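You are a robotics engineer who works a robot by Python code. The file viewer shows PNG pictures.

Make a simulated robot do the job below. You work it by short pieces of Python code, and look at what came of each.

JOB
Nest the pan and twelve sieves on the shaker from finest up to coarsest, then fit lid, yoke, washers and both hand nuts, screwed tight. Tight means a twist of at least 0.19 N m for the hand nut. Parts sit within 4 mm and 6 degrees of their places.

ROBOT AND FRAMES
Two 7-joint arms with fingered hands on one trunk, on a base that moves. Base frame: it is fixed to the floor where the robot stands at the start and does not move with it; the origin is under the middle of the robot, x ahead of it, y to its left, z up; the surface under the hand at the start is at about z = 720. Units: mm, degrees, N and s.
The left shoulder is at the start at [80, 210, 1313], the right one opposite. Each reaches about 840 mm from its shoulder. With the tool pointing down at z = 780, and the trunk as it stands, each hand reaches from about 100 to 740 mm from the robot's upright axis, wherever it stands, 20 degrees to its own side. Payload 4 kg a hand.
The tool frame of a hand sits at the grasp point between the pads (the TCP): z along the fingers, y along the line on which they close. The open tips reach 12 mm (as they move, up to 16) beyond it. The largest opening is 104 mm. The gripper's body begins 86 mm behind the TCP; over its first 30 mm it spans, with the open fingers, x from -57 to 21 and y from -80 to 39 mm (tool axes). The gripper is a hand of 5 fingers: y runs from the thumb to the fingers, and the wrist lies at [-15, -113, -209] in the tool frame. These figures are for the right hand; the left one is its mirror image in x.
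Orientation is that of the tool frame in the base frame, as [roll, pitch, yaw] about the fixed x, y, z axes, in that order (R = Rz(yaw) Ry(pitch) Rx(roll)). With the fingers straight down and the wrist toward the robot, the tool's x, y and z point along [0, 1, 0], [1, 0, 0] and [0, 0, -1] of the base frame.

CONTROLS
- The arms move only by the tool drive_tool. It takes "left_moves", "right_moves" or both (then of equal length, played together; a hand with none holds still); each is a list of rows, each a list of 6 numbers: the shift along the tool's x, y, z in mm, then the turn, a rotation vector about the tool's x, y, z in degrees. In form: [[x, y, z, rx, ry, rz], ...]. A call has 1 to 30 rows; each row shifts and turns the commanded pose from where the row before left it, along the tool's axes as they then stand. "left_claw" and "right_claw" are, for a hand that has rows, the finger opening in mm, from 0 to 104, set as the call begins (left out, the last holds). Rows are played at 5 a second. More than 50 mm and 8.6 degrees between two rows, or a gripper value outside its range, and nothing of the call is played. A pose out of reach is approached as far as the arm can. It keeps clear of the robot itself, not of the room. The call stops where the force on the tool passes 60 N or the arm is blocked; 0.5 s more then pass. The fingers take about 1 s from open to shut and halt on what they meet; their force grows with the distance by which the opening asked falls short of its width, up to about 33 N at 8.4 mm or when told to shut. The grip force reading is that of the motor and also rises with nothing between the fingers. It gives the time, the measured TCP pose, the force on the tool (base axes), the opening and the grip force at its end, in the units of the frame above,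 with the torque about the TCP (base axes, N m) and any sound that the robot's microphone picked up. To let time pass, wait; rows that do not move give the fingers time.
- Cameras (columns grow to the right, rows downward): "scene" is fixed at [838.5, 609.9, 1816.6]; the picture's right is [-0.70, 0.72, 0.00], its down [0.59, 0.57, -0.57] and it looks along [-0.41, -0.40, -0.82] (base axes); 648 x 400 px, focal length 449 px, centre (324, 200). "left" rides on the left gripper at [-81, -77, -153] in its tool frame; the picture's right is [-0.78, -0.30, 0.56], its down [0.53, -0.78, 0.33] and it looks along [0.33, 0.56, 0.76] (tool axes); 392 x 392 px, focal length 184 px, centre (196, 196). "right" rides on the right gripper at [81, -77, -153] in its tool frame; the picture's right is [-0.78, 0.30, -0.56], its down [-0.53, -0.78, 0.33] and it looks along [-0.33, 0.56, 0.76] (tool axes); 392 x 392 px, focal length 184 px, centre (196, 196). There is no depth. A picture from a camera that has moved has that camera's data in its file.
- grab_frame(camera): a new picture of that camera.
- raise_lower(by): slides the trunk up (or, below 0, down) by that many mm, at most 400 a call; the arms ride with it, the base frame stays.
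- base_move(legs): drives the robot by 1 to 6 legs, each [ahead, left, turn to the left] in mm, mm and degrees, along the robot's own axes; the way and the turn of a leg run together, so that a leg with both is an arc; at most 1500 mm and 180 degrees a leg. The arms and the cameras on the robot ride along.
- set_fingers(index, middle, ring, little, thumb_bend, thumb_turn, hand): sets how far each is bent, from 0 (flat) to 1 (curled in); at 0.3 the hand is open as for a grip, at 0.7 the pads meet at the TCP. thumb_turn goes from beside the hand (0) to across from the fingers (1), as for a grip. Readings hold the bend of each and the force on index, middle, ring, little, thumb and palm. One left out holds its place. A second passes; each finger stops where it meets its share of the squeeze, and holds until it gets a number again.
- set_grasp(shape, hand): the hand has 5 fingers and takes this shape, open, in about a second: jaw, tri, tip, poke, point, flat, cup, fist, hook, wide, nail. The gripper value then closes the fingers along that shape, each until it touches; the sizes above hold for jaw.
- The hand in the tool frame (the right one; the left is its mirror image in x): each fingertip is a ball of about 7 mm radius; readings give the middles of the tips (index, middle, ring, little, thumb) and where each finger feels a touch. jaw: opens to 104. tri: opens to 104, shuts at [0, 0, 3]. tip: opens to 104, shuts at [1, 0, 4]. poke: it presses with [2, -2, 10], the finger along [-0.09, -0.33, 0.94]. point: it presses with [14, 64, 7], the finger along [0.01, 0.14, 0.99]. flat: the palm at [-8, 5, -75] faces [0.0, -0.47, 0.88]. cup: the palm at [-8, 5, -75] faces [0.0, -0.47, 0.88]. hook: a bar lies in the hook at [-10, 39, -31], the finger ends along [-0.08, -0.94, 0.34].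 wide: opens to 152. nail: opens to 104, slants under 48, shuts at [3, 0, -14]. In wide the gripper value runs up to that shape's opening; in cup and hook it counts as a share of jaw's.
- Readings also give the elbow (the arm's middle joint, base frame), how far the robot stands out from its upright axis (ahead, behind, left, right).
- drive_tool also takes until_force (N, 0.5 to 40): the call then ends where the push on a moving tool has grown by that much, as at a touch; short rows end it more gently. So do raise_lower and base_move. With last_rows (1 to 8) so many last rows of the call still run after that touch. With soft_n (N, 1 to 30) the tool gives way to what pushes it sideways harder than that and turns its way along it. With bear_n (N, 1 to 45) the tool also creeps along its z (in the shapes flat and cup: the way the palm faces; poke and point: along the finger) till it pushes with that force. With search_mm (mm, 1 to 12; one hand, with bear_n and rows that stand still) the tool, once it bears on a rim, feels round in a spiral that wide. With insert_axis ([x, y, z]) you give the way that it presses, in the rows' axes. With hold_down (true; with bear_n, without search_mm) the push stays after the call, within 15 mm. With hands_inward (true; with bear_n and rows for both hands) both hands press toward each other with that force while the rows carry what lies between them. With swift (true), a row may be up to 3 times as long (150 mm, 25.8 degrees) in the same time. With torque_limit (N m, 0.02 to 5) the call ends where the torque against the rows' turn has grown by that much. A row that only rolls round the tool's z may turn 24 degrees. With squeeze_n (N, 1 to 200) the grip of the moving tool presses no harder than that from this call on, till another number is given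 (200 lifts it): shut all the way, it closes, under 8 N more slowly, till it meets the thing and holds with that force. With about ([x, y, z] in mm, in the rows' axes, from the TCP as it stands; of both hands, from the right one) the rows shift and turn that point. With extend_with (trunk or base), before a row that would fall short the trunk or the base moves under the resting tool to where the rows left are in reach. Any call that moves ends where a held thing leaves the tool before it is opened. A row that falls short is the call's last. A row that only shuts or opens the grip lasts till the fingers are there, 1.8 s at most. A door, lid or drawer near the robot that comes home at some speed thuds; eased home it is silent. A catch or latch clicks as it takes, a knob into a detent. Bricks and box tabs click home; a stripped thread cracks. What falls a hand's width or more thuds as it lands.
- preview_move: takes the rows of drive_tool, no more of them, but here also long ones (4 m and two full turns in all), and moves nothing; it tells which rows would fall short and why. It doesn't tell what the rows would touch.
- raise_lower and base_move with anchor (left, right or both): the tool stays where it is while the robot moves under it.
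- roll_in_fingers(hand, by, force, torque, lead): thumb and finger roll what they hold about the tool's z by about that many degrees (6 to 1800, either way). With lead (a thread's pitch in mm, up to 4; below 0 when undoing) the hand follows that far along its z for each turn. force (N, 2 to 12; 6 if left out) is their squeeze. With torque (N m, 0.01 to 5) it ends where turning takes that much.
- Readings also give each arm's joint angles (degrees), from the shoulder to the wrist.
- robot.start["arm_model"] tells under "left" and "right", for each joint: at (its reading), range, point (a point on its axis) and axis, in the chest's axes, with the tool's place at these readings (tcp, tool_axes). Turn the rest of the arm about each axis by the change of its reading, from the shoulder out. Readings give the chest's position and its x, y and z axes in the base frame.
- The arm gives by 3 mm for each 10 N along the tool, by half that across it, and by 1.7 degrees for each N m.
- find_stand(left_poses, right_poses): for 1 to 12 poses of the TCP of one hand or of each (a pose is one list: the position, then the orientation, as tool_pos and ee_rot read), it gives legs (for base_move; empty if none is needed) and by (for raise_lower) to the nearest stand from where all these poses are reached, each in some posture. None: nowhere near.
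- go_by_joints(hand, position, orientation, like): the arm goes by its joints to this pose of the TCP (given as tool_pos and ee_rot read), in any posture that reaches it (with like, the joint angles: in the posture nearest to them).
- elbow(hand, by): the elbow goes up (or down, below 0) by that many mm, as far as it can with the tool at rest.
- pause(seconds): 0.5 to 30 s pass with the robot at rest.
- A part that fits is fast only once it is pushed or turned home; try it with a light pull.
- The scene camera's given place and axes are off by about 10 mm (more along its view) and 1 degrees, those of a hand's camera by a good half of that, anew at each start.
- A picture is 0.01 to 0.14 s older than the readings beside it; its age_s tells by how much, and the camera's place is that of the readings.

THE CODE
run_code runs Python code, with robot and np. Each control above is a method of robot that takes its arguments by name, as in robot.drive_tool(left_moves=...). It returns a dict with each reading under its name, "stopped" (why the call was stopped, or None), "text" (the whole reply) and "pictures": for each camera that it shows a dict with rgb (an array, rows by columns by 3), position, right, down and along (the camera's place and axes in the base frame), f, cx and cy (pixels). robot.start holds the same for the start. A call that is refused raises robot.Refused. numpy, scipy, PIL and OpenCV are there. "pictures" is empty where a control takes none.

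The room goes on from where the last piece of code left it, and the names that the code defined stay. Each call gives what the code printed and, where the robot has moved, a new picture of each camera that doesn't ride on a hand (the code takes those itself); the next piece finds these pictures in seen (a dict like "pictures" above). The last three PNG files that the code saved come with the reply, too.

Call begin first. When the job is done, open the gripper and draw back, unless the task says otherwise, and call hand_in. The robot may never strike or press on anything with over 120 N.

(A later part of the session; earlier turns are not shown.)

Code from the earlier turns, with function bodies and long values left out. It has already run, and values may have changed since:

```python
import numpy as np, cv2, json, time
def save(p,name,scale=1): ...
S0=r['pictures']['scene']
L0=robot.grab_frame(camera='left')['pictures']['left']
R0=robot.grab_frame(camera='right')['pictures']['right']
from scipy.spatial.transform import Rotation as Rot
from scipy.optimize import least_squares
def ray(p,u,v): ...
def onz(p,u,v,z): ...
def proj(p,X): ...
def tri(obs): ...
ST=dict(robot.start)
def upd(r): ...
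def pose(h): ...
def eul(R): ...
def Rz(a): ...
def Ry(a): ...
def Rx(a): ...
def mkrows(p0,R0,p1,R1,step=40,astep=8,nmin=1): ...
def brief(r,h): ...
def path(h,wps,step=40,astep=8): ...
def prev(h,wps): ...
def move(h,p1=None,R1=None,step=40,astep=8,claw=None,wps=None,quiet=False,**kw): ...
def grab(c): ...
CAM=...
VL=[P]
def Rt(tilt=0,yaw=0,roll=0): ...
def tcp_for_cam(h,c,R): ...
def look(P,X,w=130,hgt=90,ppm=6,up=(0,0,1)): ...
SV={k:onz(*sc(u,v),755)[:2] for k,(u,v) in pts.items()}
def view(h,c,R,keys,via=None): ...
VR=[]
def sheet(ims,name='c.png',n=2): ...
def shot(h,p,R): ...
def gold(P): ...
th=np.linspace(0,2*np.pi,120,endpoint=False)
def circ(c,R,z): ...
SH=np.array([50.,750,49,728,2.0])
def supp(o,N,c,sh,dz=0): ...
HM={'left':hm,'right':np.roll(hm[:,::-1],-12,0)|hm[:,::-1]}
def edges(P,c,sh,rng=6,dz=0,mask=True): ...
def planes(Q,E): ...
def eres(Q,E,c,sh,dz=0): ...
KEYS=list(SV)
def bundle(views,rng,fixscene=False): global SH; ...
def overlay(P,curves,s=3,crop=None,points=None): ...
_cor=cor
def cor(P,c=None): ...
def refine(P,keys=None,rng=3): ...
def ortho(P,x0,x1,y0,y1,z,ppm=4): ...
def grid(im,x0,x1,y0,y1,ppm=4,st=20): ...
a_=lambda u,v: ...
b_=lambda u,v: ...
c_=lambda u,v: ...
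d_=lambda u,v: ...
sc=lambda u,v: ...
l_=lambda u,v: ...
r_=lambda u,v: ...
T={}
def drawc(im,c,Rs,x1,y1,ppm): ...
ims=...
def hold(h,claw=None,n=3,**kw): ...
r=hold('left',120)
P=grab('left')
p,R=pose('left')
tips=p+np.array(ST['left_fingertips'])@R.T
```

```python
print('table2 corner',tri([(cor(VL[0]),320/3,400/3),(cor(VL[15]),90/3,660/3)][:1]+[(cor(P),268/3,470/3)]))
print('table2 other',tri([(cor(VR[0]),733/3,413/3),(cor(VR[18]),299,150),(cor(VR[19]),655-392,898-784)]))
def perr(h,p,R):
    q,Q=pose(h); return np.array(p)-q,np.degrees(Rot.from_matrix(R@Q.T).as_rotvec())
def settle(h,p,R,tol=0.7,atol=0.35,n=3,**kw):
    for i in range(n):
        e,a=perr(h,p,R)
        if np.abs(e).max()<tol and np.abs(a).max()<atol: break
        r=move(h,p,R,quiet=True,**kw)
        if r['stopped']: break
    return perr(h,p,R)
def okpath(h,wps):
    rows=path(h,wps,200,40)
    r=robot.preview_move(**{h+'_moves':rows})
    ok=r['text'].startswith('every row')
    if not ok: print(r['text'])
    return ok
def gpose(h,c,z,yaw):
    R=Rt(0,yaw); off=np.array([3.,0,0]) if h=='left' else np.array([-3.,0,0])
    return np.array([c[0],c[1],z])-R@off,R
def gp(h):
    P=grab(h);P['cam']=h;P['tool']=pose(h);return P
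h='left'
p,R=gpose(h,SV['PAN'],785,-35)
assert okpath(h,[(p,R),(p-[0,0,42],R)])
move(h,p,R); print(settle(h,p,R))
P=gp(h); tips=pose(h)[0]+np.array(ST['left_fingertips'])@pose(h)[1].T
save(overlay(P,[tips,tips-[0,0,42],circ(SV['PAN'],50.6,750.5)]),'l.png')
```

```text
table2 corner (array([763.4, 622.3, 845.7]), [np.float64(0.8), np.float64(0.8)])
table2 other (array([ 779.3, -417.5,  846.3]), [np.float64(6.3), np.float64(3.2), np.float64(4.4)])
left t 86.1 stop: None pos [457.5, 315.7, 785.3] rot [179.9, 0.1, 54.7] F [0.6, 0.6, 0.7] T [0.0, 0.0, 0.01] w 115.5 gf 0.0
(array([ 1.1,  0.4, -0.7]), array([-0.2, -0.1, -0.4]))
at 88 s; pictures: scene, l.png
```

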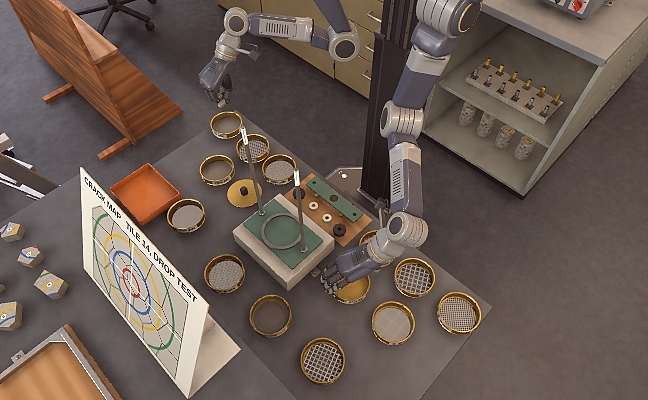

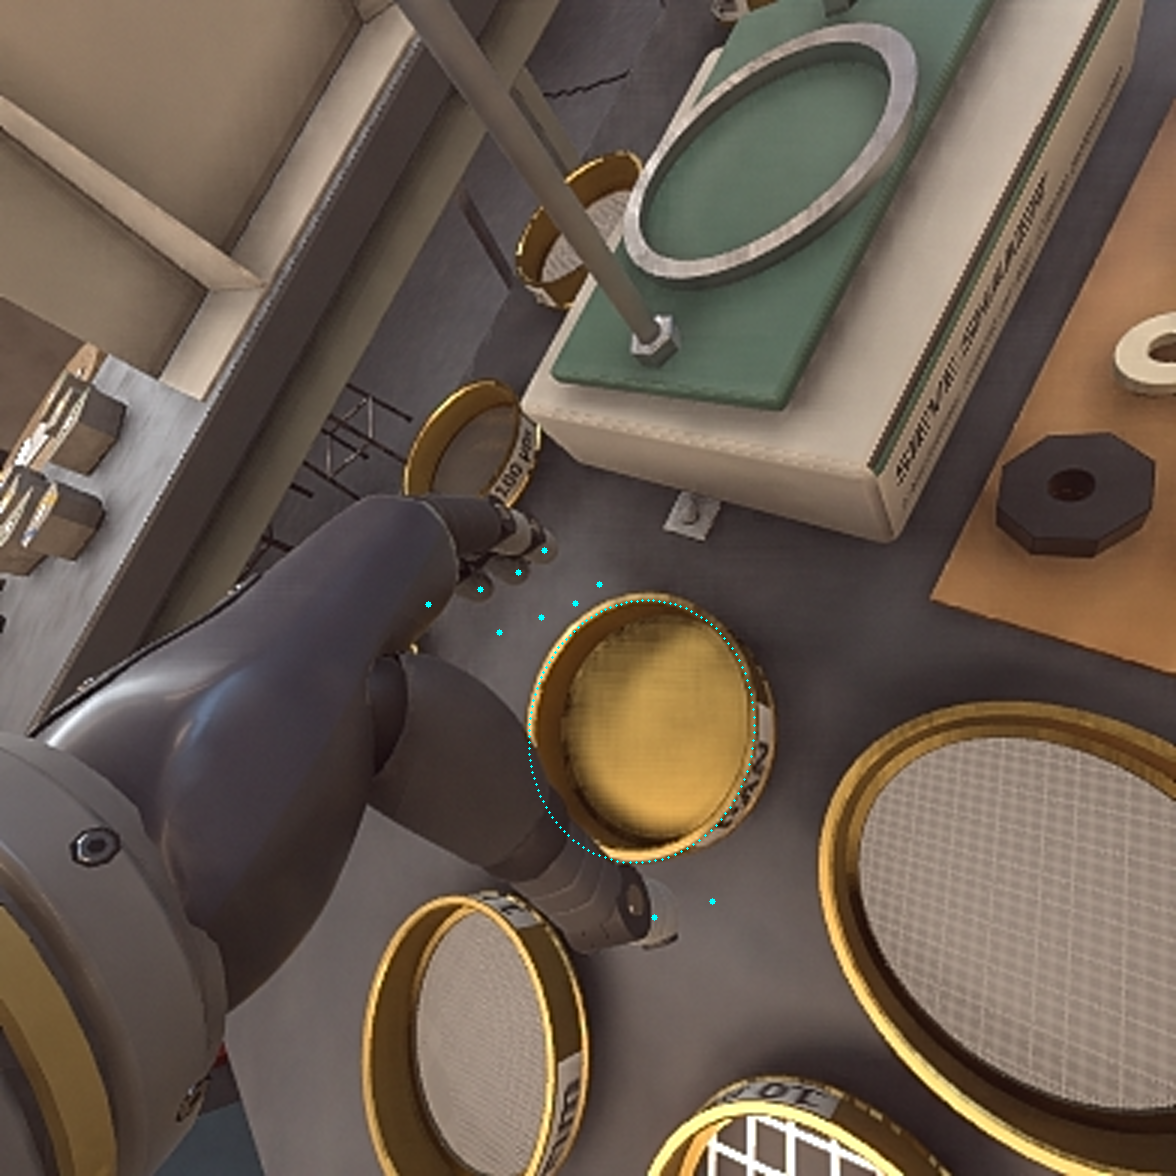

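```python
def vispose(P,keys=None):
    refine(P,keys,4); Q=cor(P); c=CAM[P['cam']]; 
    Q0=_cor(P)
    B0=np.stack([Q0[k] for k in('right','down','along')],1);B=np.stack([Q[k] for k in('right','down','along')],1)
    p,R=P['tool']; D=B@B0.T
    return Q['position']+D@(p-Q0['position']),D@R
for i,d in enumerate([[0,0,0],[1,0,0],[1,0,0],[1,0,0],[-1,0,0],[-1,0,0],[-1,0,0],[0,2,0],[0,-2,0],[0,0,0]]):
    r=upd(robot.drive_tool(left_moves=[d+[0,0,0]]))
    P=gp(h); pv,Rv=vispose(P); p1,R1=pose(h)
    print(d,r['time'],R.T@(p1-p),np.round(np.degrees(Rot.from_matrix(R.T@R1).as_rotvec()),2).tolist(),'vis',R.T@(pv-p),np.round(np.degrees(Rot.from_matrix(R.T@Rv).as_rotvec()),2).tolist())
```

```text
[0, 0, 0] 88.4 [-1.1 -0.6 -0.7] [0.2, -0.0, -0.4] vis [-0.6 -2.  -1. ] [0.19, 0.05, -0.43]
[1, 0, 0] 88.9 [ 0.  -0.2 -0.3] [0.2, -0.0, -0.4] vis [-0.4 -0.6 -0.8] [0.18, 0.02, -0.43]
[1, 0, 0] 89.2 [ 0.  -0.2 -0.2] [0.2, -0.0, -0.4] vis [-0.  -0.7 -0.7] [0.18, 0.03, -0.44]
[1, 0, 0] 89.6 [ 1.6 -0.7 -0.9] [0.2, -0.0, -0.4] vis [ 0.2 -0.1 -1.2] [0.14, 0.05, -0.48]
[-1, 0, 0] 90.3 [-0.2 -0.5 -1.5] [0.2, -0.0, -0.4] vis [-0.3 -1.2 -2.9] [0.13, 0.07, -0.49]
[-1, 0, 0] 90.7 [-0.6 -0.1 -1.5] [0.2, 0.1, -0.4] vis [-0.2  0.  -1.7] [0.14, 0.14, -0.44]
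[-1, 0, 0] 91.2 [-1.   0.8 -0.6] [0.2, -0.0, -0.4] vis [-1.3 -0.  -0.9] [0.19, 0.04, -0.43]
[0, 2, 0] 92.0 [-0.8  2.8 -0.4] [0.1, -0.0, -0.4] vis [-2.   2.8  0.6] [0.09, -0.0, -0.54]
[0, -2, 0] 92.7 [-0.7 -0.5 -1.6] [0.2, -0.0, -0.4] vis [-0.7 -1.1 -1.8] [0.19, 0.11, -0.5]
[0, 0, 0] 92.9 [-0.8 -0.3 -1.6] [0.2, -0.0, -0.4] vis [-1.1 -1.2 -1.6] [0.21, 0.12, -0.52]
at 93 s; pictures: scene
```

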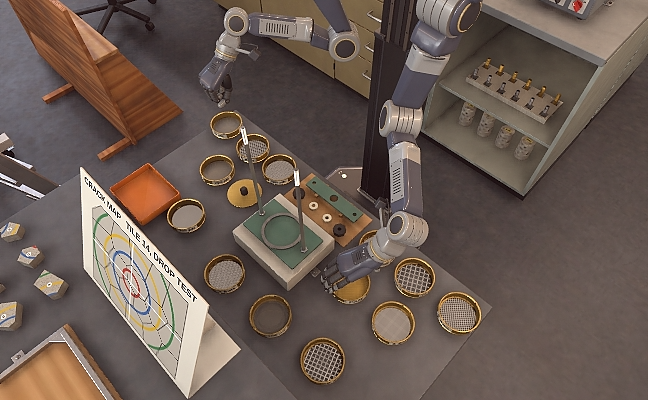

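```python
def fing(h):
    print('  ff',ST[h+'_finger forces'],'tips',ST[h+'_fingertips'],'w',ST[h+'_gripper_width'])
    for k in ST:
        if k.startswith(h) and 'touch' in k: print('  ',k,ST[k])
p,R=gpose(h,SV['PAN'],742,-35)
r=move(h,p,R,step=8,until_force=4)
r=hold(h,85,n=6,squeeze_n=12); brief(r,h); fing(h); print(r['text'])
P=gp(h); save(overlay(P,[circ(SV['PAN'],50.6,750.5)]),'l.png')
```

```text
left t 95.0 stop: None pos [455.8, 311.6, 743.0] rot [-179.8, 0.0, 54.8] F [0.7, 0.2, -0.3] T [-0.01, -0.02, -0.01] w 119.5 gf 0.0
left t 97.0 stop: None pos [455.0, 312.0, 744.1] rot [-179.9, 0.0, 54.8] F [1.0, -1.1, 2.5] T [-0.02, 0.03, -0.02] w 100.3 gf 12.2
  ff [10.8, 3.0, 0.9, 0.1, 13.7, 0.0] tips [[-6.5, 58.5, 3.6], [11.2, 56.1, 3.9], [28.2, 51.7, -0.2], [43.4, 51.3, -15.5], [-0.5, -59.6, 1.4]] w 100.3
   left_touch [[-4.5, 50.8, -5.9], [11.1, 50.4, 3.7], [26.1, 46.2, 0.4], None, [-1.2, -51.4, -4.9]]
time: 97.0
left_tool_pos: [455.0, 312.0, 744.1]
left_ee_rot: [-179.9, 0.0, 54.8]
left_contact_force: [1.0, -1.1, 2.5]
left_mean force: [0.23, -0.06, 1.48]
left_torque: [-0.02, 0.03, -0.02]
left_gripper_width: 100.3
left_grip_force: 12.2
left_shape: wide
left_bend: [0.3, 0.32, 0.36, 0.38, 0.32, 0.97]
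left_finger forces: [10.8, 3.0, 0.9, 0.1, 13.7, 0.0]
left_fingertips: [[-6.5, 58.5, 3.6], [11.2, 56.1, 3.9], [28.2, 51.7, -0.2], [43.4, 51.3, -15.5], [-0.5, -59.6, 1.4]]
left_touch: [[-4.5, 50.8, -5.9], [11.1, 50.4, 3.7], [26.1, 46.2, 0.4], -, [-1.2, -51.4, -4.9]]
left_joint angles: [-3.2, 17.0, 50.2, 61.5, 25.3, -68.6, -90.1]
left_elbow: [153.7, 190.5, 1023.3]
right_tool_pos: [353.0, -299.8, 899.2]
right_ee_rot: [-179.9, 0.0, 90.0]
right_contact_force: [0.3, 0.1, -0.9]
right_mean force: [-0.25, -0.03, 0.08]
right_torque: [0.0, 0.02, -0.04]
right_gripper_width: 95.8
right_grip_force: 0.0
right_shape: fist
right_bend: [1.0, 1.0, 1.0, 1.0, 0.86, 0.84]
right_finger forces: [0.0, 0.0, 0.1, 0.1, 0.0, 0.0]
right_fingertips: [[6.1, -5.3, -58.1], [-10.3, -7.2, -58.1], [-24.8, -8.3, -62.3], [-37.6, -9.8, -67.1], [20.2, 17.5, -20.3]]
right_joint angles: [60.3, -17.0, -20.9, 117.1, 18.6, -73.4, -42.9]
right_elbow: [21.2, -120.6, 1031.1]
left joints allow a turn about the tool's z of: [80.0, -40.0]
trunk travel left (down, up): [-688.0, 152.0]
robot x, y, heading: [0.6, 2.5, 0.2]
stands out: [532.0, 270.0, 446.0, 366.0]
chest position: [2.2, 0.6, 1312.3]
chest axes: [[1.0, -0.0001, -0.0014], [0.0001, 1.0, 0.0], [0.0014, 0.0, 1.0]]
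at 97 s; pictures: scene, l.png
```

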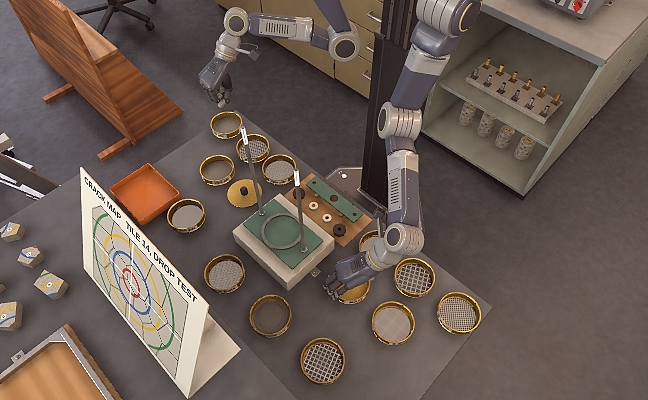

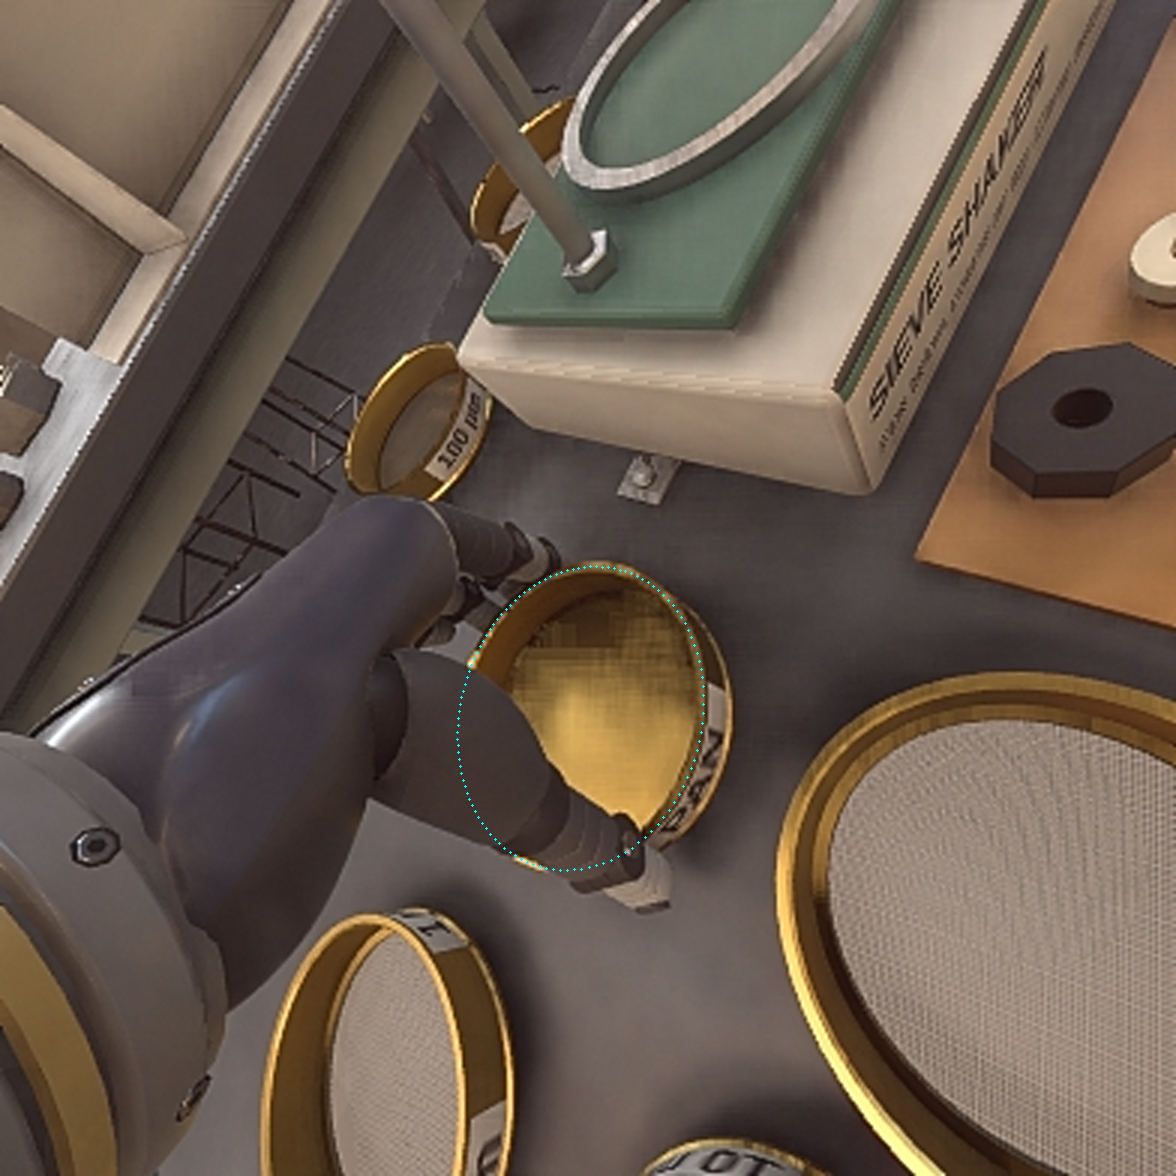

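```python
def circ3(c,n,R,dz):
    n=np.array(n,float);n/=np.linalg.norm(n);a=np.cross([0,1,0],n);a/=np.linalg.norm(a);b=np.cross(n,a)
    return np.array(c)+dz*n+R*(np.cos(th)[:,None]*a+np.sin(th)[:,None]*b)
hm2=np.zeros((392,392),np.uint8)
cv2.fillPoly(hm2,[np.array([[0,235],[120,160],[150,160],[190,176],[186,192],[160,215],[185,250],[216,270],[228,300],[205,310],[178,291],[150,280],[125,268],[115,310],[80,345],[78,392],[0,392]])],1)
def fitheld(P,c0,rng=(6,4,2.5),prior_tilt=2.0):
    # c0: centre of the top bead plane (world). returns centre, normal
    x=np.r_[c0,0,0]; Q=cor(P); HM0=dict(HM)
    HM['left']=hm2; HM['right']=np.roll(np.roll(hm2[:,::-1],-14,0),-10,1)
    try:
        for g in rng:
            E=edges(P,x[:2],SH,g,dz=x[2]-SH[1])
            def f(x):
                n=np.array([x[3],x[4],57.3]);n/=np.linalg.norm(n)
                N,nn=planes(Q,E);o=Q['position'];dn=N@n;nr=np.sqrt(1-dn**2);b=N@(x[:3]-o)
                s=np.maximum(b+SH[0]*nr,b+dn*(SH[3]-SH[1])+SH[2]*nr)+SH[4]
                return np.r_[s*nn*Q['f']/((x[:3]-o)@Q['along']),x[3:]/prior_tilt]
            s=least_squares(f,x,loss='cauchy',f_scale=0.5); x=s.x
    finally: HM.update(HM0)
    return x,E,np.median(abs(s.fun))
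x,E,m=fitheld(P,[*SV['PAN'],SH[1]]); p0,R0_=pose(h); print('on table',x,len(E),m,R0_.T@(x[:3]-p0))
r=move(h,p0+[0,0,20],None,step=7); fing(h)
r=move(h,p0+[0,0,100],None,step=25); r=hold(h,n=4); print(r['left_mean force']); fing(h)
P=gp(h); p1,R1=pose(h)
x,E,m=fitheld(P,p1+[0,0,5]); print('lifted',x,len(E),m,R1.T@(x[:3]-p1))
im=overlay(P,[circ3(x[:3],[x[3],x[4],57.3],50.6,1.5)[::2]],s=6)
for e in E: cv2.circle(im,(int(e[0]*6),int(e[1]*6)),2,(255,0,0),-1)
save(im[900:1900,700:1700],'l.png')
```

```text
on table [457.7 315.2 749.2   0.1   0.4] 42 0.10531293237600184 [ 4.2  0.4 -5.1]
left t 98.1 stop: None pos [455.6, 315.0, 761.3] rot [-179.8, 0.0, 55.0] F [-0.3, 0.3, 0.1] T [0.03, -0.01, -0.01] w 95.9 gf 12.0
  ff [0.0, 0.0, 0.1, 0.0, 0.0, 0.0] tips [[-4.7, 43.6, 7.3], [10.1, 53.5, 4.6], [27.0, 49.9, 0.2], [43.4, 51.3, -15.5], [0.0, -43.1, 5.8]] w 95.9
   left_touch [[-4.5, 50.8, -5.9], [11.1, 50.4, 3.7], [26.1, 46.2, 0.4], None, [-1.2, -51.4, -4.9]]
left t 98.8 stop: stopped in row 1 (left hand): the held thing left the tool; the commanded pose is now the measured one pos [455.8, 315.1, 761.7] rot [-179.8, 0.1, 55.0] F [0.7, 0.3, -0.4] T [0.02, 0.01, -0.02] w 89.3 gf 11.2
[-0.14, -0.06, 0.13]
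  ff [0.0, 0.0, 0.0, 0.1, 0.1, 0.0] tips [[-6.0, 49.2, 3.5], [11.5, 49.5, 3.9], [26.6, 49.4, 1.1], [43.4, 51.3, -15.5], [0.6, -50.1, 2.6]] w 85.5
   left_touch [[-4.5, 50.8, -5.9], [11.1, 50.4, 3.7], [26.1, 46.2, 0.4], None, [-1.2, -51.4, -4.9]]
lifted [471.8 319.7 749.8   0.1   0.2] 37 0.09670137378079569 [13.2 10.7 12. ]
at 100 s; pictures: scene, l.png
```

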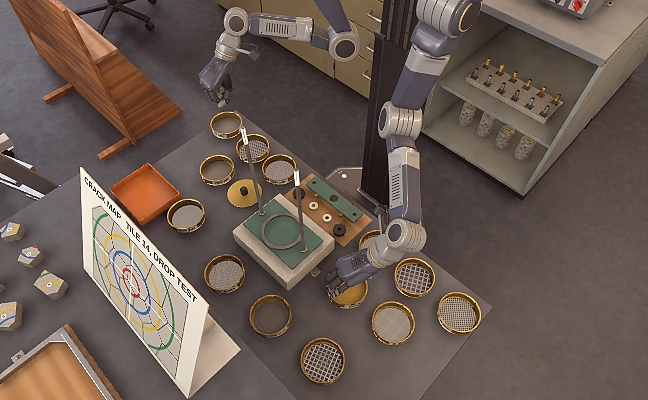

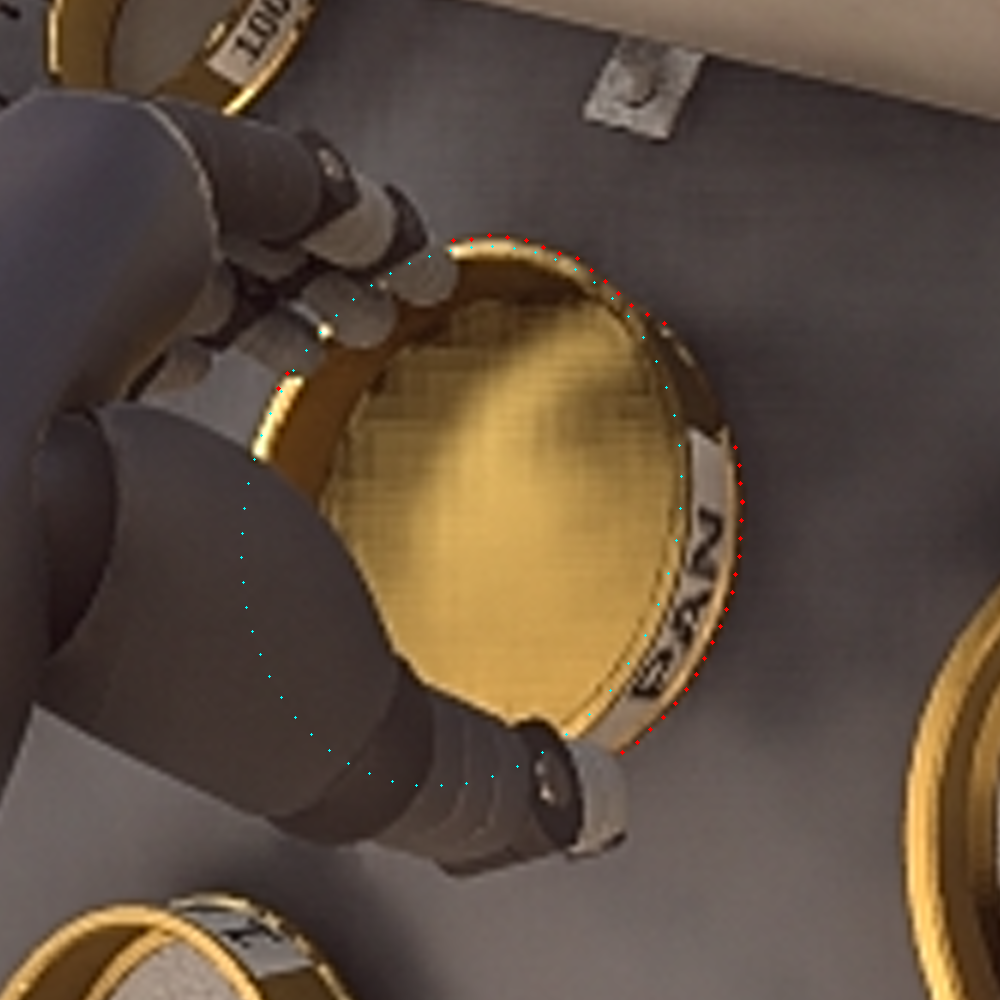

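```python
move(h,p1+[0,0,30],None,claw=122); hold(h,n=2)
def locate(h,k,P=None):
    P=gp(h) if P is None else P
    refine(P,[q for q in KEYS if q!=k],3)
    c=np.array(SV[k],float); Q=cor(P); HM0=dict(HM)
    HM['left']=hm2; HM['right']=np.roll(np.roll(hm2[:,::-1],-14,0),-10,1)
    try:
        for g in(7,4,2.5):
            E=edges(P,c,SH,g)
            s=least_squares(lambda c:eres(Q,E,c,SH),c,loss='cauchy',f_scale=0.5); c=s.x
    finally: HM.update(HM0)
    print('locate',k,c,'shift',c-SV[k],len(E),np.median(abs(s.fun)).round(2)); return c
SV['PAN']=np.array([471.8,319.7]); SV['PAN']=locate(h,'PAN')
def gpose(h,c,z,yaw): return np.array([c[0],c[1],z]),Rt(0,yaw)
p,R=gpose(h,SV['PAN'],775,-35); move(h,p,R,step=20); print(settle(h,p,R,tol=1,atol=.5,n=1))
p,R=gpose(h,SV['PAN'],738,-35); move(h,p,R,step=8,until_force=4); print(settle(h,p,R,tol=1,atol=.5,n=1))
r=hold(h,85,n=6,squeeze_n=12); brief(r,h); fing(h); print(r['left_mean force'])
for i in range(5):
    r=upd(robot.drive_tool(left_moves=[[0,0,-1.5,0,0,0]]+[[0]*6]*3)); print(r['stopped'],r['left_tool_pos'],r['left_mean force']); fing(h)
    if r['stopped']: break
P=gp(h); p1,R1=pose(h)
x,E,m=fitheld(P,p1+[0,0,8]); print('lifted',x,len(E),m,R1.T@(x[:3]-p1))
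def showheld(P,x,E):
    im=overlay(P,[circ3(x[:3],[x[3],x[4],57.3],50.6,1.5)[::2]],s=6)
    for e in E: cv2.circle(im,(int(e[0]*6),int(e[1]*6)),2,(255,0,0),-1)
    return im[900:1900,700:1700] if P['cam']=='left' else im[800:1800,600:1600]
save(showheld(P,x,E),'l.png')
```

```text
left t 100.4 stop: None pos [457.7, 312.7, 791.6] rot [-179.8, -0.1, 54.9] F [0.0, 0.1, 0.1] T [0.0, 0.05, 0.0] w 121.4 gf 0.1
locate PAN [471.3 318.9] shift [-0.5 -0.8] 52 0.28
left t 101.8 stop: None pos [468.4, 319.5, 776.1] rot [-179.8, 0.0, 54.9] F [-0.4, 0.5, -0.1] T [-0.01, 0.01, 0.02] w 122.8 gf 0.0
(array([-1.6,  0.2, -0.1]), array([ 0.3,  0.2, -0. ]))
left t 104.3 stop: None pos [470.8, 318.7, 737.5] rot [179.6, 0.1, 54.9] F [1.3, -0.1, -0.3] T [-0.03, 0.01, 0.04] w 122.8 gf 0.0
(array([0.5, 0.2, 0.5]), array([0.3, 0.3, 0.1]))
left t 106.3 stop: None pos [469.3, 319.4, 741.2] rot [179.6, 0.0, 54.9] F [-2.2, 0.3, 5.7] T [-0.17, -0.22, -0.08] w 96.7 gf 12.2
  ff [12.7, 0.0, 0.0, 0.0, 11.8, 0.0] tips [[-5.8, 59.5, 2.6], [11.0, 57.1, 3.2], [27.1, 55.0, -0.4], [42.9, 53.7, -17.8], [-0.5, -60.1, 1.3]] w 96.7
   left_touch [[-5.8, 51.0, -7.9], None, None, None, [-0.6, -52.0, -8.7]]
[-0.79, -0.26, 3.77]
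None [469.0, 319.4, 741.4] [-0.45, -0.19, 3.84]
  ff [12.5, 0.1, 0.0, 0.1, 11.5, 0.1] tips [[-5.8, 59.5, 2.6], [11.0, 57.1, 3.2], [27.1, 55.0, -0.4], [42.9, 53.7, -17.8], [-0.5, -60.1, 1.3]] w 96.7
   left_touch [[-6.5, 51.3, -7.5], None, None, None, [-0.1, -52.6, -8.6]]
None [471.4, 318.3, 741.6] [-1.27, -0.34, 2.31]
  ff [11.2, 0.1, 0.0, 0.0, 11.6, 0.0] tips [[-5.8, 59.5, 2.6], [11.0, 57.1, 3.2], [27.1, 55.0, -0.4], [42.9, 53.7, -17.8], [-0.5, -60.1, 1.3]] w 96.7
   left_touch [[-5.8, 51.0, -8.3], None, None, None, [-0.3, -52.5, -8.7]]
None [471.5, 318.1, 742.3] [-0.93, -0.43, 0.68]
  ff [10.6, 0.0, 0.1, 0.1, 11.2, 0.1] tips [[-5.8, 59.5, 2.6], [11.0, 57.1, 3.2], [27.1, 55.0, -0.4], [42.9, 53.7, -17.8], [-0.5, -60.1, 1.3]] w 96.6
   left_touch [[-6.1, 51.4, -6.6], None, None, None, [0.7, -52.0, -8.8]]
None [471.0, 320.0, 743.6] [0.14, -0.3, -0.1]
  ff [10.2, 0.3, 0.1, 0.1, 10.7, 0.1] tips [[-5.9, 58.8, 2.9], [11.0, 57.1, 3.2], [27.1, 55.0, -0.4], [42.9, 53.7, -17.8], [0.0, -59.5, 1.8]] w 96.5
   left_touch [[-5.0, 50.4, -4.6], [10.3, 49.8, 2.9], None, None, [-0.3, -51.1, -9.4]]
None [471.9, 318.9, 745.0] [-0.04, -0.3, -0.03]
  ff [9.3, 1.0, 0.0, 0.0, 10.8, 0.0] tips [[-6.6, 58.7, 3.1], [11.2, 56.2, 3.3], [27.1, 55.0, -0.4], [42.9, 53.7, -17.8], [-0.3, -58.0, 2.1]] w 94.9
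   left_touch [[-4.9, 51.6, -3.5], [10.6, 50.1, 3.4], None, None, [0.3, -51.4, -8.7]]
lifted [474.  320.9 751.3   3.3  -1.1] 40 0.16500106782188925 [ 2.9  0.5 -6.3]
at 111 s; pictures: scene, l.png
```

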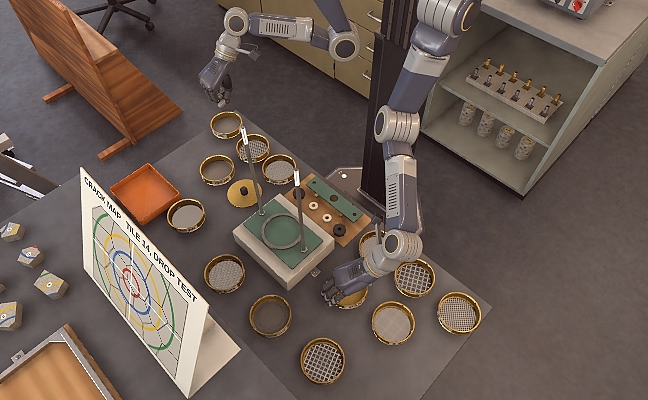

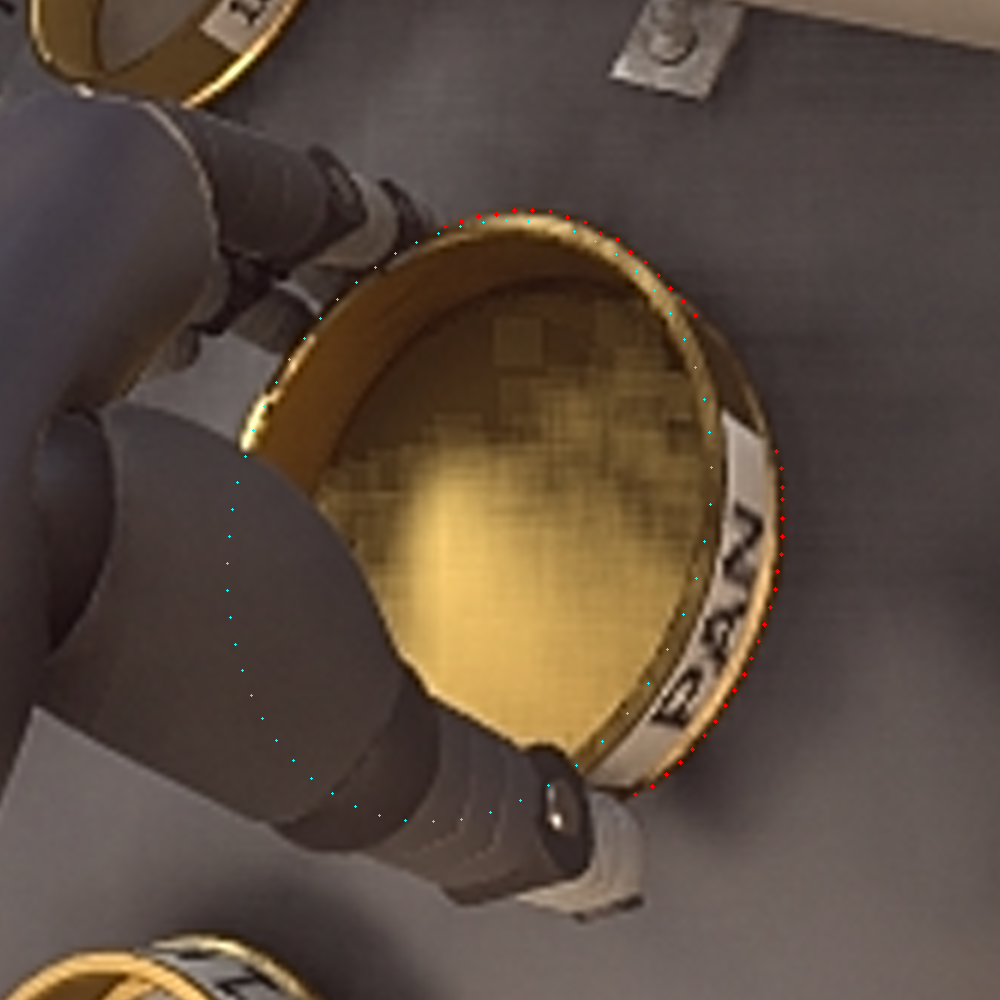

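```python
r=move(h,p1-[0,0,3],None,step=1.5); r=hold(h,122,n=3); p1,R1=pose(h)
move(h,p1+[0,0,45],None,step=12)
SV['PAN']=locate(h,'PAN')
ims=[]
for b,tb,tt in((0.2,0.0,1.0),(0.3,0.1,1.0),(0.35,0.2,1),(0.4,0.3,1.0),(0.45,0.4,1.0),(0.5,0.0,0.9)):
    r=upd(robot.set_fingers(hand=h,index=b,middle=b,ring=b,little=b,thumb_bend=tb,thumb_turn=tt)); print(b,tb,tt,r['left_bend'],r['left_fingertips'])
    ims.append(cv2.resize(grab(h)['rgb'][150:330,110:250],None,fx=3.5,fy=3.5,interpolation=cv2.INTER_CUBIC))
sheet(ims,'c.png',3)
```

```text
left t 111.7 stop: None pos [472.2, 319.3, 744.2] rot [179.9, 0.0, 54.9] F [-0.2, 0.5, 4.8] T [-0.15, -0.21, -0.02] w 94.9 gf 12.2
left t 115.6 stop: None pos [470.5, 320.1, 786.4] rot [-179.9, 0.0, 55.4] F [-0.2, 0.2, -1.0] T [-0.01, 0.0, 0.01] w 118.2 gf 0.1
locate PAN [472.6 321.7] shift [1.3 2.8] 61 0.36
0.2 0.0 1.0 [0.24, 0.23, 0.2, 0.24, 0.03, 0.97] [[-6.7, 68.4, -1.0], [10.9, 72.3, 1.6], [28.5, 74.1, -6.0], [46.4, 60.8, -22.1], [-2.2, -76.0, -6.6]]
0.3 0.1 1.0 [0.34, 0.3, 0.3, 0.3, 0.16, 0.95] [[-6.5, 55.4, 3.4], [10.7, 60.6, 4.1], [27.3, 60.7, 0.0], [42.9, 57.3, -18.9], [-1.5, -73.1, -4.5]]
0.35 0.2 1 [0.35, 0.35, 0.35, 0.38, 0.25, 0.96] [[-5.7, 52.0, 3.9], [11.1, 53.0, 3.7], [26.5, 54.0, -0.1], [42.2, 50.6, -16.5], [-1.1, -68.5, -1.0]]
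0.4 0.3 1.0 [0.4, 0.4, 0.4, 0.42, 0.33, 0.97] [[-5.6, 47.2, 3.8], [11.5, 47.0, 3.8], [27.1, 47.2, 0.3], [42.0, 46.1, -13.9], [-0.9, -58.5, 1.5]]
0.45 0.4 1.0 [0.45, 0.45, 0.45, 0.45, 0.4, 0.99] [[-6.2, 40.0, 4.4], [11.4, 40.0, 4.4], [27.1, 40.1, -0.1], [42.4, 41.8, -12.7], [0.0, -46.6, 3.4]]
0.5 0.0 0.9 [0.5, 0.5, 0.5, 0.44, 0.02, 0.9] [[-6.6, 33.1, 3.5], [11.3, 33.1, 3.4], [26.7, 33.1, -0.2], [43.8, 42.9, -11.9], [-17.4, -78.1, -7.6]]
at 123 s; pictures: scene, c.png
```

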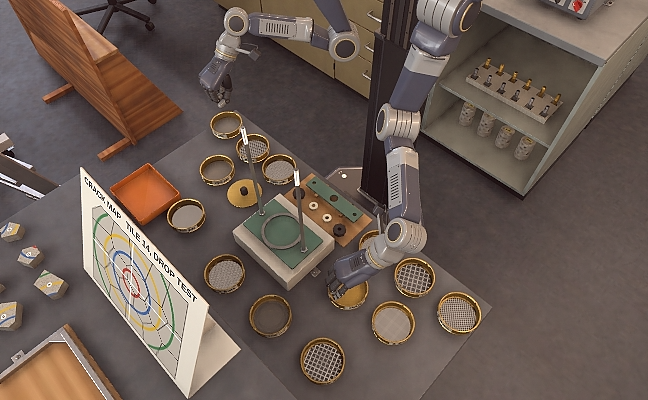

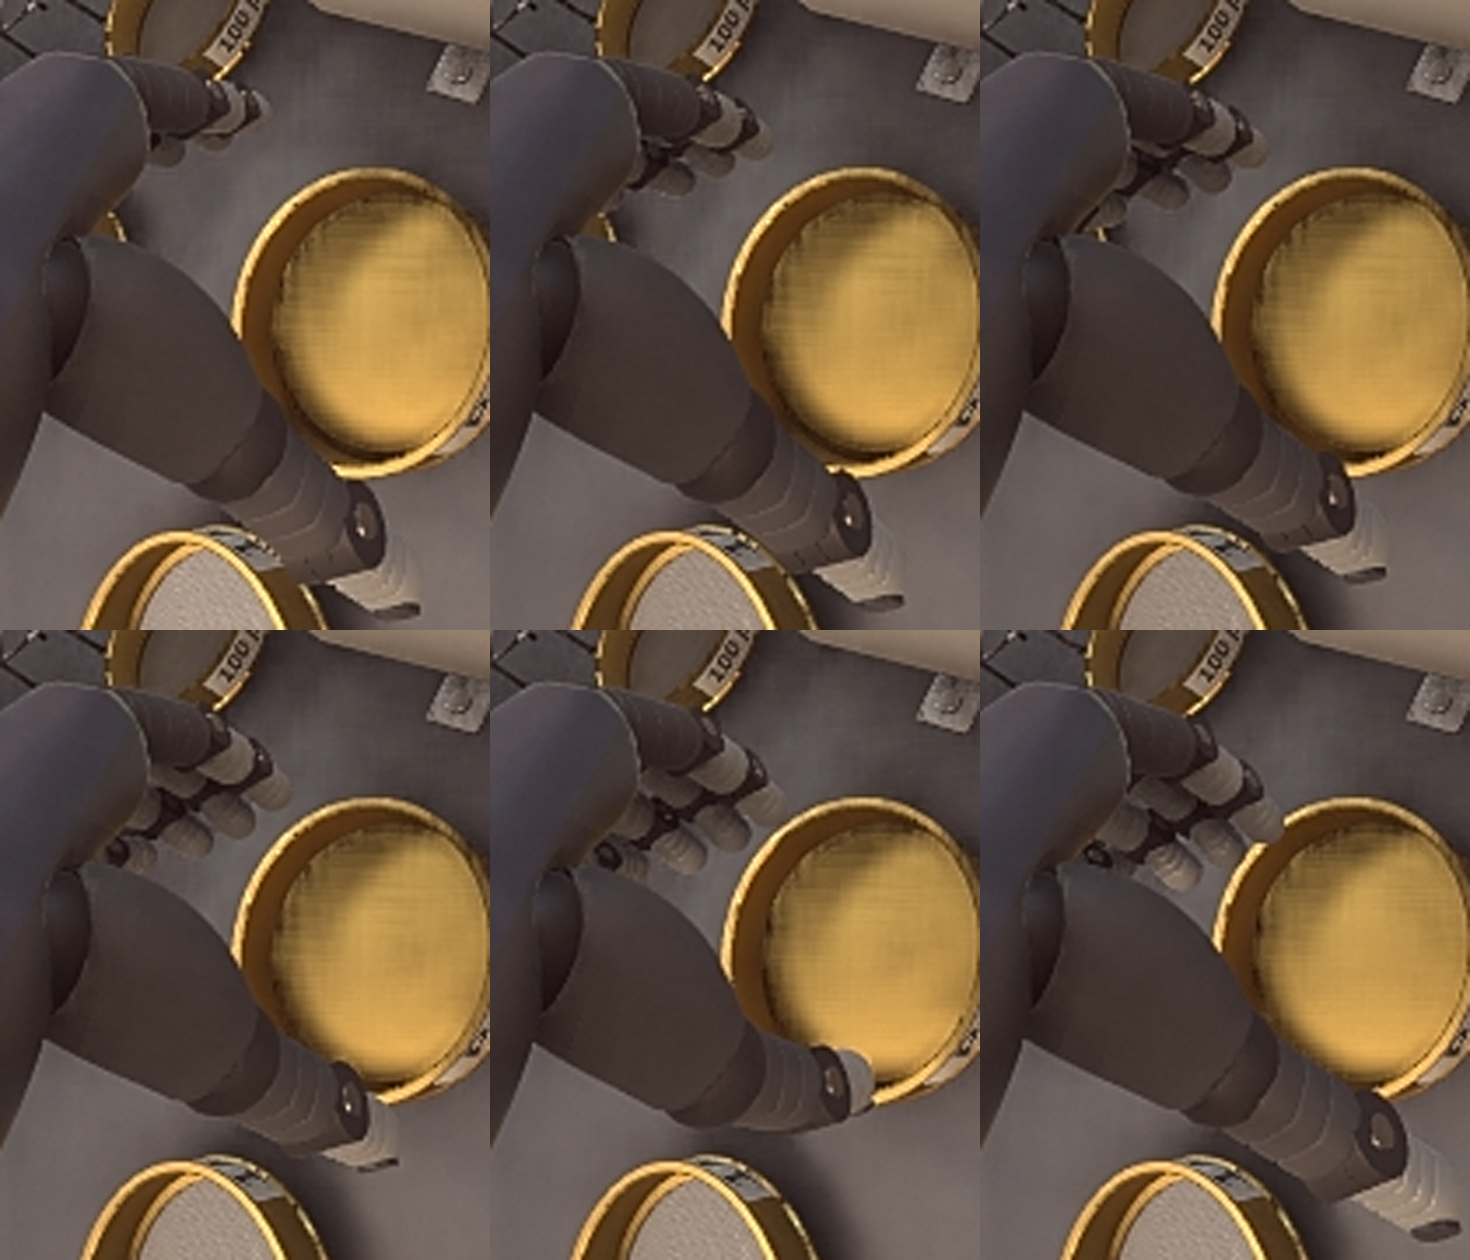

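```python
r=upd(robot.set_grasp(shape='wide',hand=h)); r=hold(h,138,n=3); fing(h)
def gpose(h,c,z,yaw,oy=-9,ox=0):
    R=Rt(0,yaw); return np.array([c[0],c[1],z])-R@[ox,oy,0],R
p,R=gpose(h,SV['PAN'],775,-35); move(h,p,R,step=20); print(settle(h,p,R,tol=1,atol=.5,n=1))
p,R=gpose(h,SV['PAN'],738,-35); move(h,p,R,step=8,until_force=4); print(settle(h,p,R,tol=1,atol=.5,n=1))
for w in(128,120,112,104,96):
    r=hold(h,w,n=4,squeeze_n=6); print(w,r['left_grip_force'],r['left_mean force']); fing(h)
P=gp(h); p1,R1=pose(h)
x,E,m=fitheld(P,[*SV['PAN'],SH[1]]); print('held',x,len(E),m,R1.T@(x[:3]-p1))
save(showheld(P,x,E),'l.png')
```

```text
ff [0.1, 0.0, 0.1, 0.0, 0.1, 0.1] tips [[-6.9, 72.1, -6.7], [11.0, 74.3, -6.1], [26.7, 76.7, -10.2], [42.0, 70.1, -28.4], [0.4, -71.8, -6.2]] w 137.3
   left_touch [[-4.3, 50.8, -3.9], [10.4, 50.1, 2.9], None, None, [-0.1, -50.3, -8.3]]
left t 125.9 stop: None pos [478.5, 316.8, 774.6] rot [-179.8, 0.1, 54.9] F [0.0, 0.3, 0.0] T [0.03, -0.03, 0.0] w 138.8 gf 0.1
(array([-1. ,  0.5, -0.4]), array([0.1, 0.2, 0.1]))
left t 128.5 stop: None pos [479.8, 317.3, 738.7] rot [179.8, 0.0, 54.9] F [-0.4, 0.7, 0.2] T [0.0, -0.01, 0.0] w 138.8 gf 0.0
(array([ 0.2, -0.8, -0.7]), array([0.1, 0.2, 0.1]))
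128 0.0 [-0.02, -0.02, -0.07]
  ff [0.1, 0.0, 0.0, 0.0, 0.0, 0.0] tips [[-5.7, 69.9, -4.3], [11.0, 71.3, -3.5], [27.2, 71.6, -6.1], [43.0, 68.3, -28.2], [-0.5, -70.8, -5.3]] w 128.8
   left_touch [[-4.3, 50.8, -3.9], [10.4, 50.1, 2.9], None, None, [-0.1, -50.3, -8.3]]
120 0.0 [-0.24, 0.23, 0.14]
  ff [0.1, 0.0, 0.1, 0.0, 0.0, 0.0] tips [[-6.6, 67.0, -1.8], [10.9, 67.2, -0.8], [27.9, 67.3, -4.1], [43.1, 63.7, -23.8], [-0.3, -67.1, -2.6]] w 119.0
   left_touch [[-4.3, 50.8, -3.9], [10.4, 50.1, 2.9], None, None, [-0.1, -50.3, -8.3]]
112 0.1 [-0.23, -0.08, 0.02]
  ff [0.0, 0.1, 0.1, 0.0, 0.0, 0.0] tips [[-6.2, 61.7, -0.5], [11.3, 62.9, 2.2], [27.2, 63.1, -1.4], [42.7, 59.9, -21.6], [0.2, -62.8, -0.7]] w 113.7
   left_touch [[-4.3, 50.8, -3.9], [10.4, 50.1, 2.9], None, None, [-0.1, -50.3, -8.3]]
104 1.0 [0.07, -0.08, 1.78]
  ff [5.2, 0.4, 0.2, 0.1, 4.3, 0.0] tips [[-5.7, 60.2, 1.9], [10.8, 55.6, 4.0], [26.8, 50.0, -0.1], [42.6, 48.8, -14.5], [-0.6, -60.4, 0.9]] w 102.1
   left_touch [[-6.1, 51.5, -6.4], [10.2, 49.7, 2.6], None, None, [0.1, -51.2, -8.0]]
96 6.4 [0.11, -0.32, 3.9]
  ff [6.5, 1.3, 0.4, 0.1, 8.7, 0.0] tips [[-7.0, 59.9, 2.2], [10.8, 55.6, 4.0], [26.6, 51.3, 0.0], [43.1, 47.8, -14.8], [-0.6, -59.4, 2.0]] w 101.7
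   left_touch [[-5.4, 51.4, -6.9], [9.6, 51.1, 4.2], [23.5, 44.4, -0.1], None, [-0.9, -51.1, -8.0]]
held [481.3 317.1 748.7   0.5  -0.2] 43 0.11501668857965516 [ 0.5  1.1 -8.1]
at 137 s; pictures: scene, l.png
```

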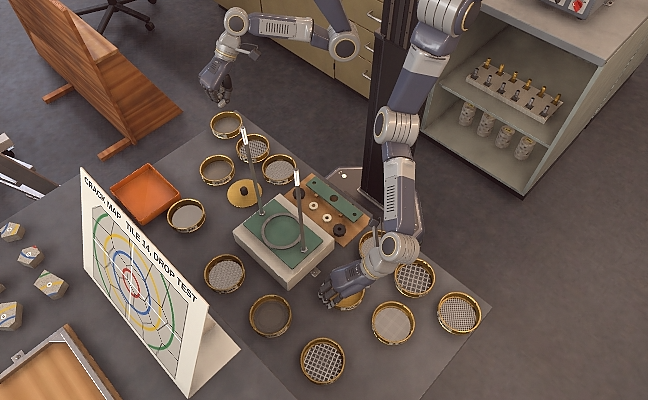

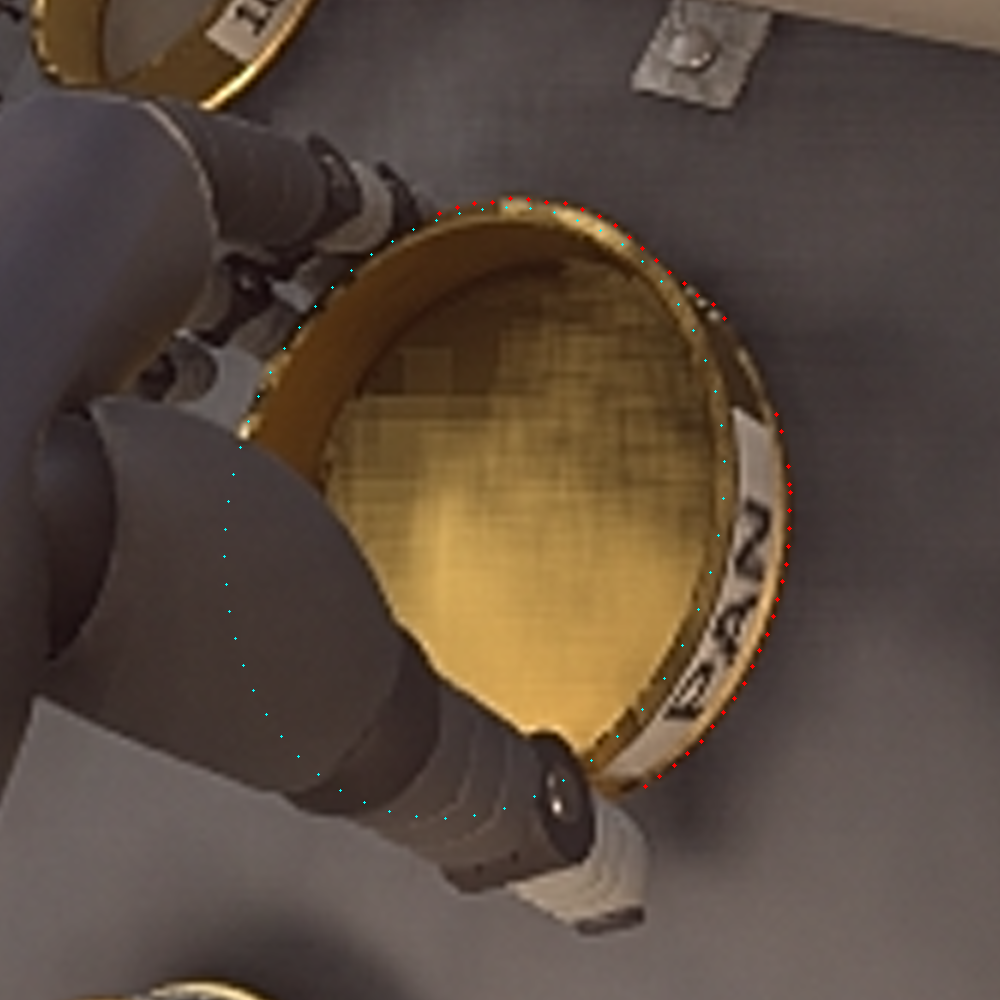

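```python
r=hold(h,124,n=4,squeeze_n=10); fing(h)
SV['PAN']=x[:2].copy()
p,R=gpose(h,SV['PAN'],738,-35,oy=-7,ox=1); move(h,p,R,step=3); print(settle(h,p,R,tol=1,atol=.5,n=1))
r=upd(robot.set_fingers(hand=h,index=0.5,middle=0.5,ring=0.5)); brief(r,h); fing(h); print(r['left_bend'])
r=hold(h,n=4); print(r['left_mean force']); fing(h)
P=gp(h); p1,R1=pose(h)
x,E,m=fitheld(P,[*SV['PAN'],SH[1]]); print('held',x,len(E),m,R1.T@(x[:3]-p1))
save(showheld(P,x,E),'l.png')
```

```text
ff [0.1, 0.1, 0.0, 0.0, 0.1, 0.0] tips [[-5.9, 69.5, -3.4], [10.9, 69.4, -1.9], [26.6, 70.1, -5.7], [43.3, 65.1, -24.6], [-0.3, -69.9, -3.3]] w 124.7
   left_touch [[-5.4, 51.4, -6.9], [9.6, 51.1, 4.2], [23.5, 44.4, -0.1], None, [-0.9, -51.1, -8.0]]
left t 140.7 stop: None pos [486.3, 310.7, 735.8] rot [180.0, -0.1, 54.9] F [-1.5, 0.1, 0.5] T [0.01, -0.02, -0.01] w 124.7 gf 0.2
(array([-0.5, -0. , -1. ]), array([-0.2,  0.1,  0.1]))
left t 142.5 stop: None pos [486.6, 312.0, 738.7] rot [180.0, -0.1, 54.9] F [-0.1, -0.9, -0.8] T [0.03, 0.02, 0.0] w 104.2 gf 0.4
  ff [0.3, 0.0, 0.0, 0.0, 0.1, 0.0] tips [[-5.6, 48.8, 2.7], [11.2, 49.0, 1.8], [29.1, 47.1, -0.1], [43.3, 65.1, -24.6], [-0.3, -69.9, -3.3]] w 104.2
   left_touch [[-5.1, 43.4, 2.8], None, None, None, None]
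[0.38, 0.38, 0.4, 0.19, 0.0, 0.97]
[0.3, -0.19, -0.03]
  ff [2.7, 2.2, 2.3, 0.0, 7.4, 0.0] tips [[-6.7, 43.9, 3.9], [10.7, 42.4, 3.1], [28.1, 35.3, 0.3], [43.3, 65.1, -24.6], [-2.0, -71.5, -4.5]] w 100.8
   left_touch [[-5.6, 38.9, 4.0], [9.5, 37.2, 2.9], [25.0, 31.0, 0.9], None, [-1.1, -63.9, -11.5]]
held [476.4 318.1 749.2   0.1  -0.1] 53 0.10621966408182164 [ -0.9 -12.  -10.3]
at 143 s; pictures: scene, l.png
```

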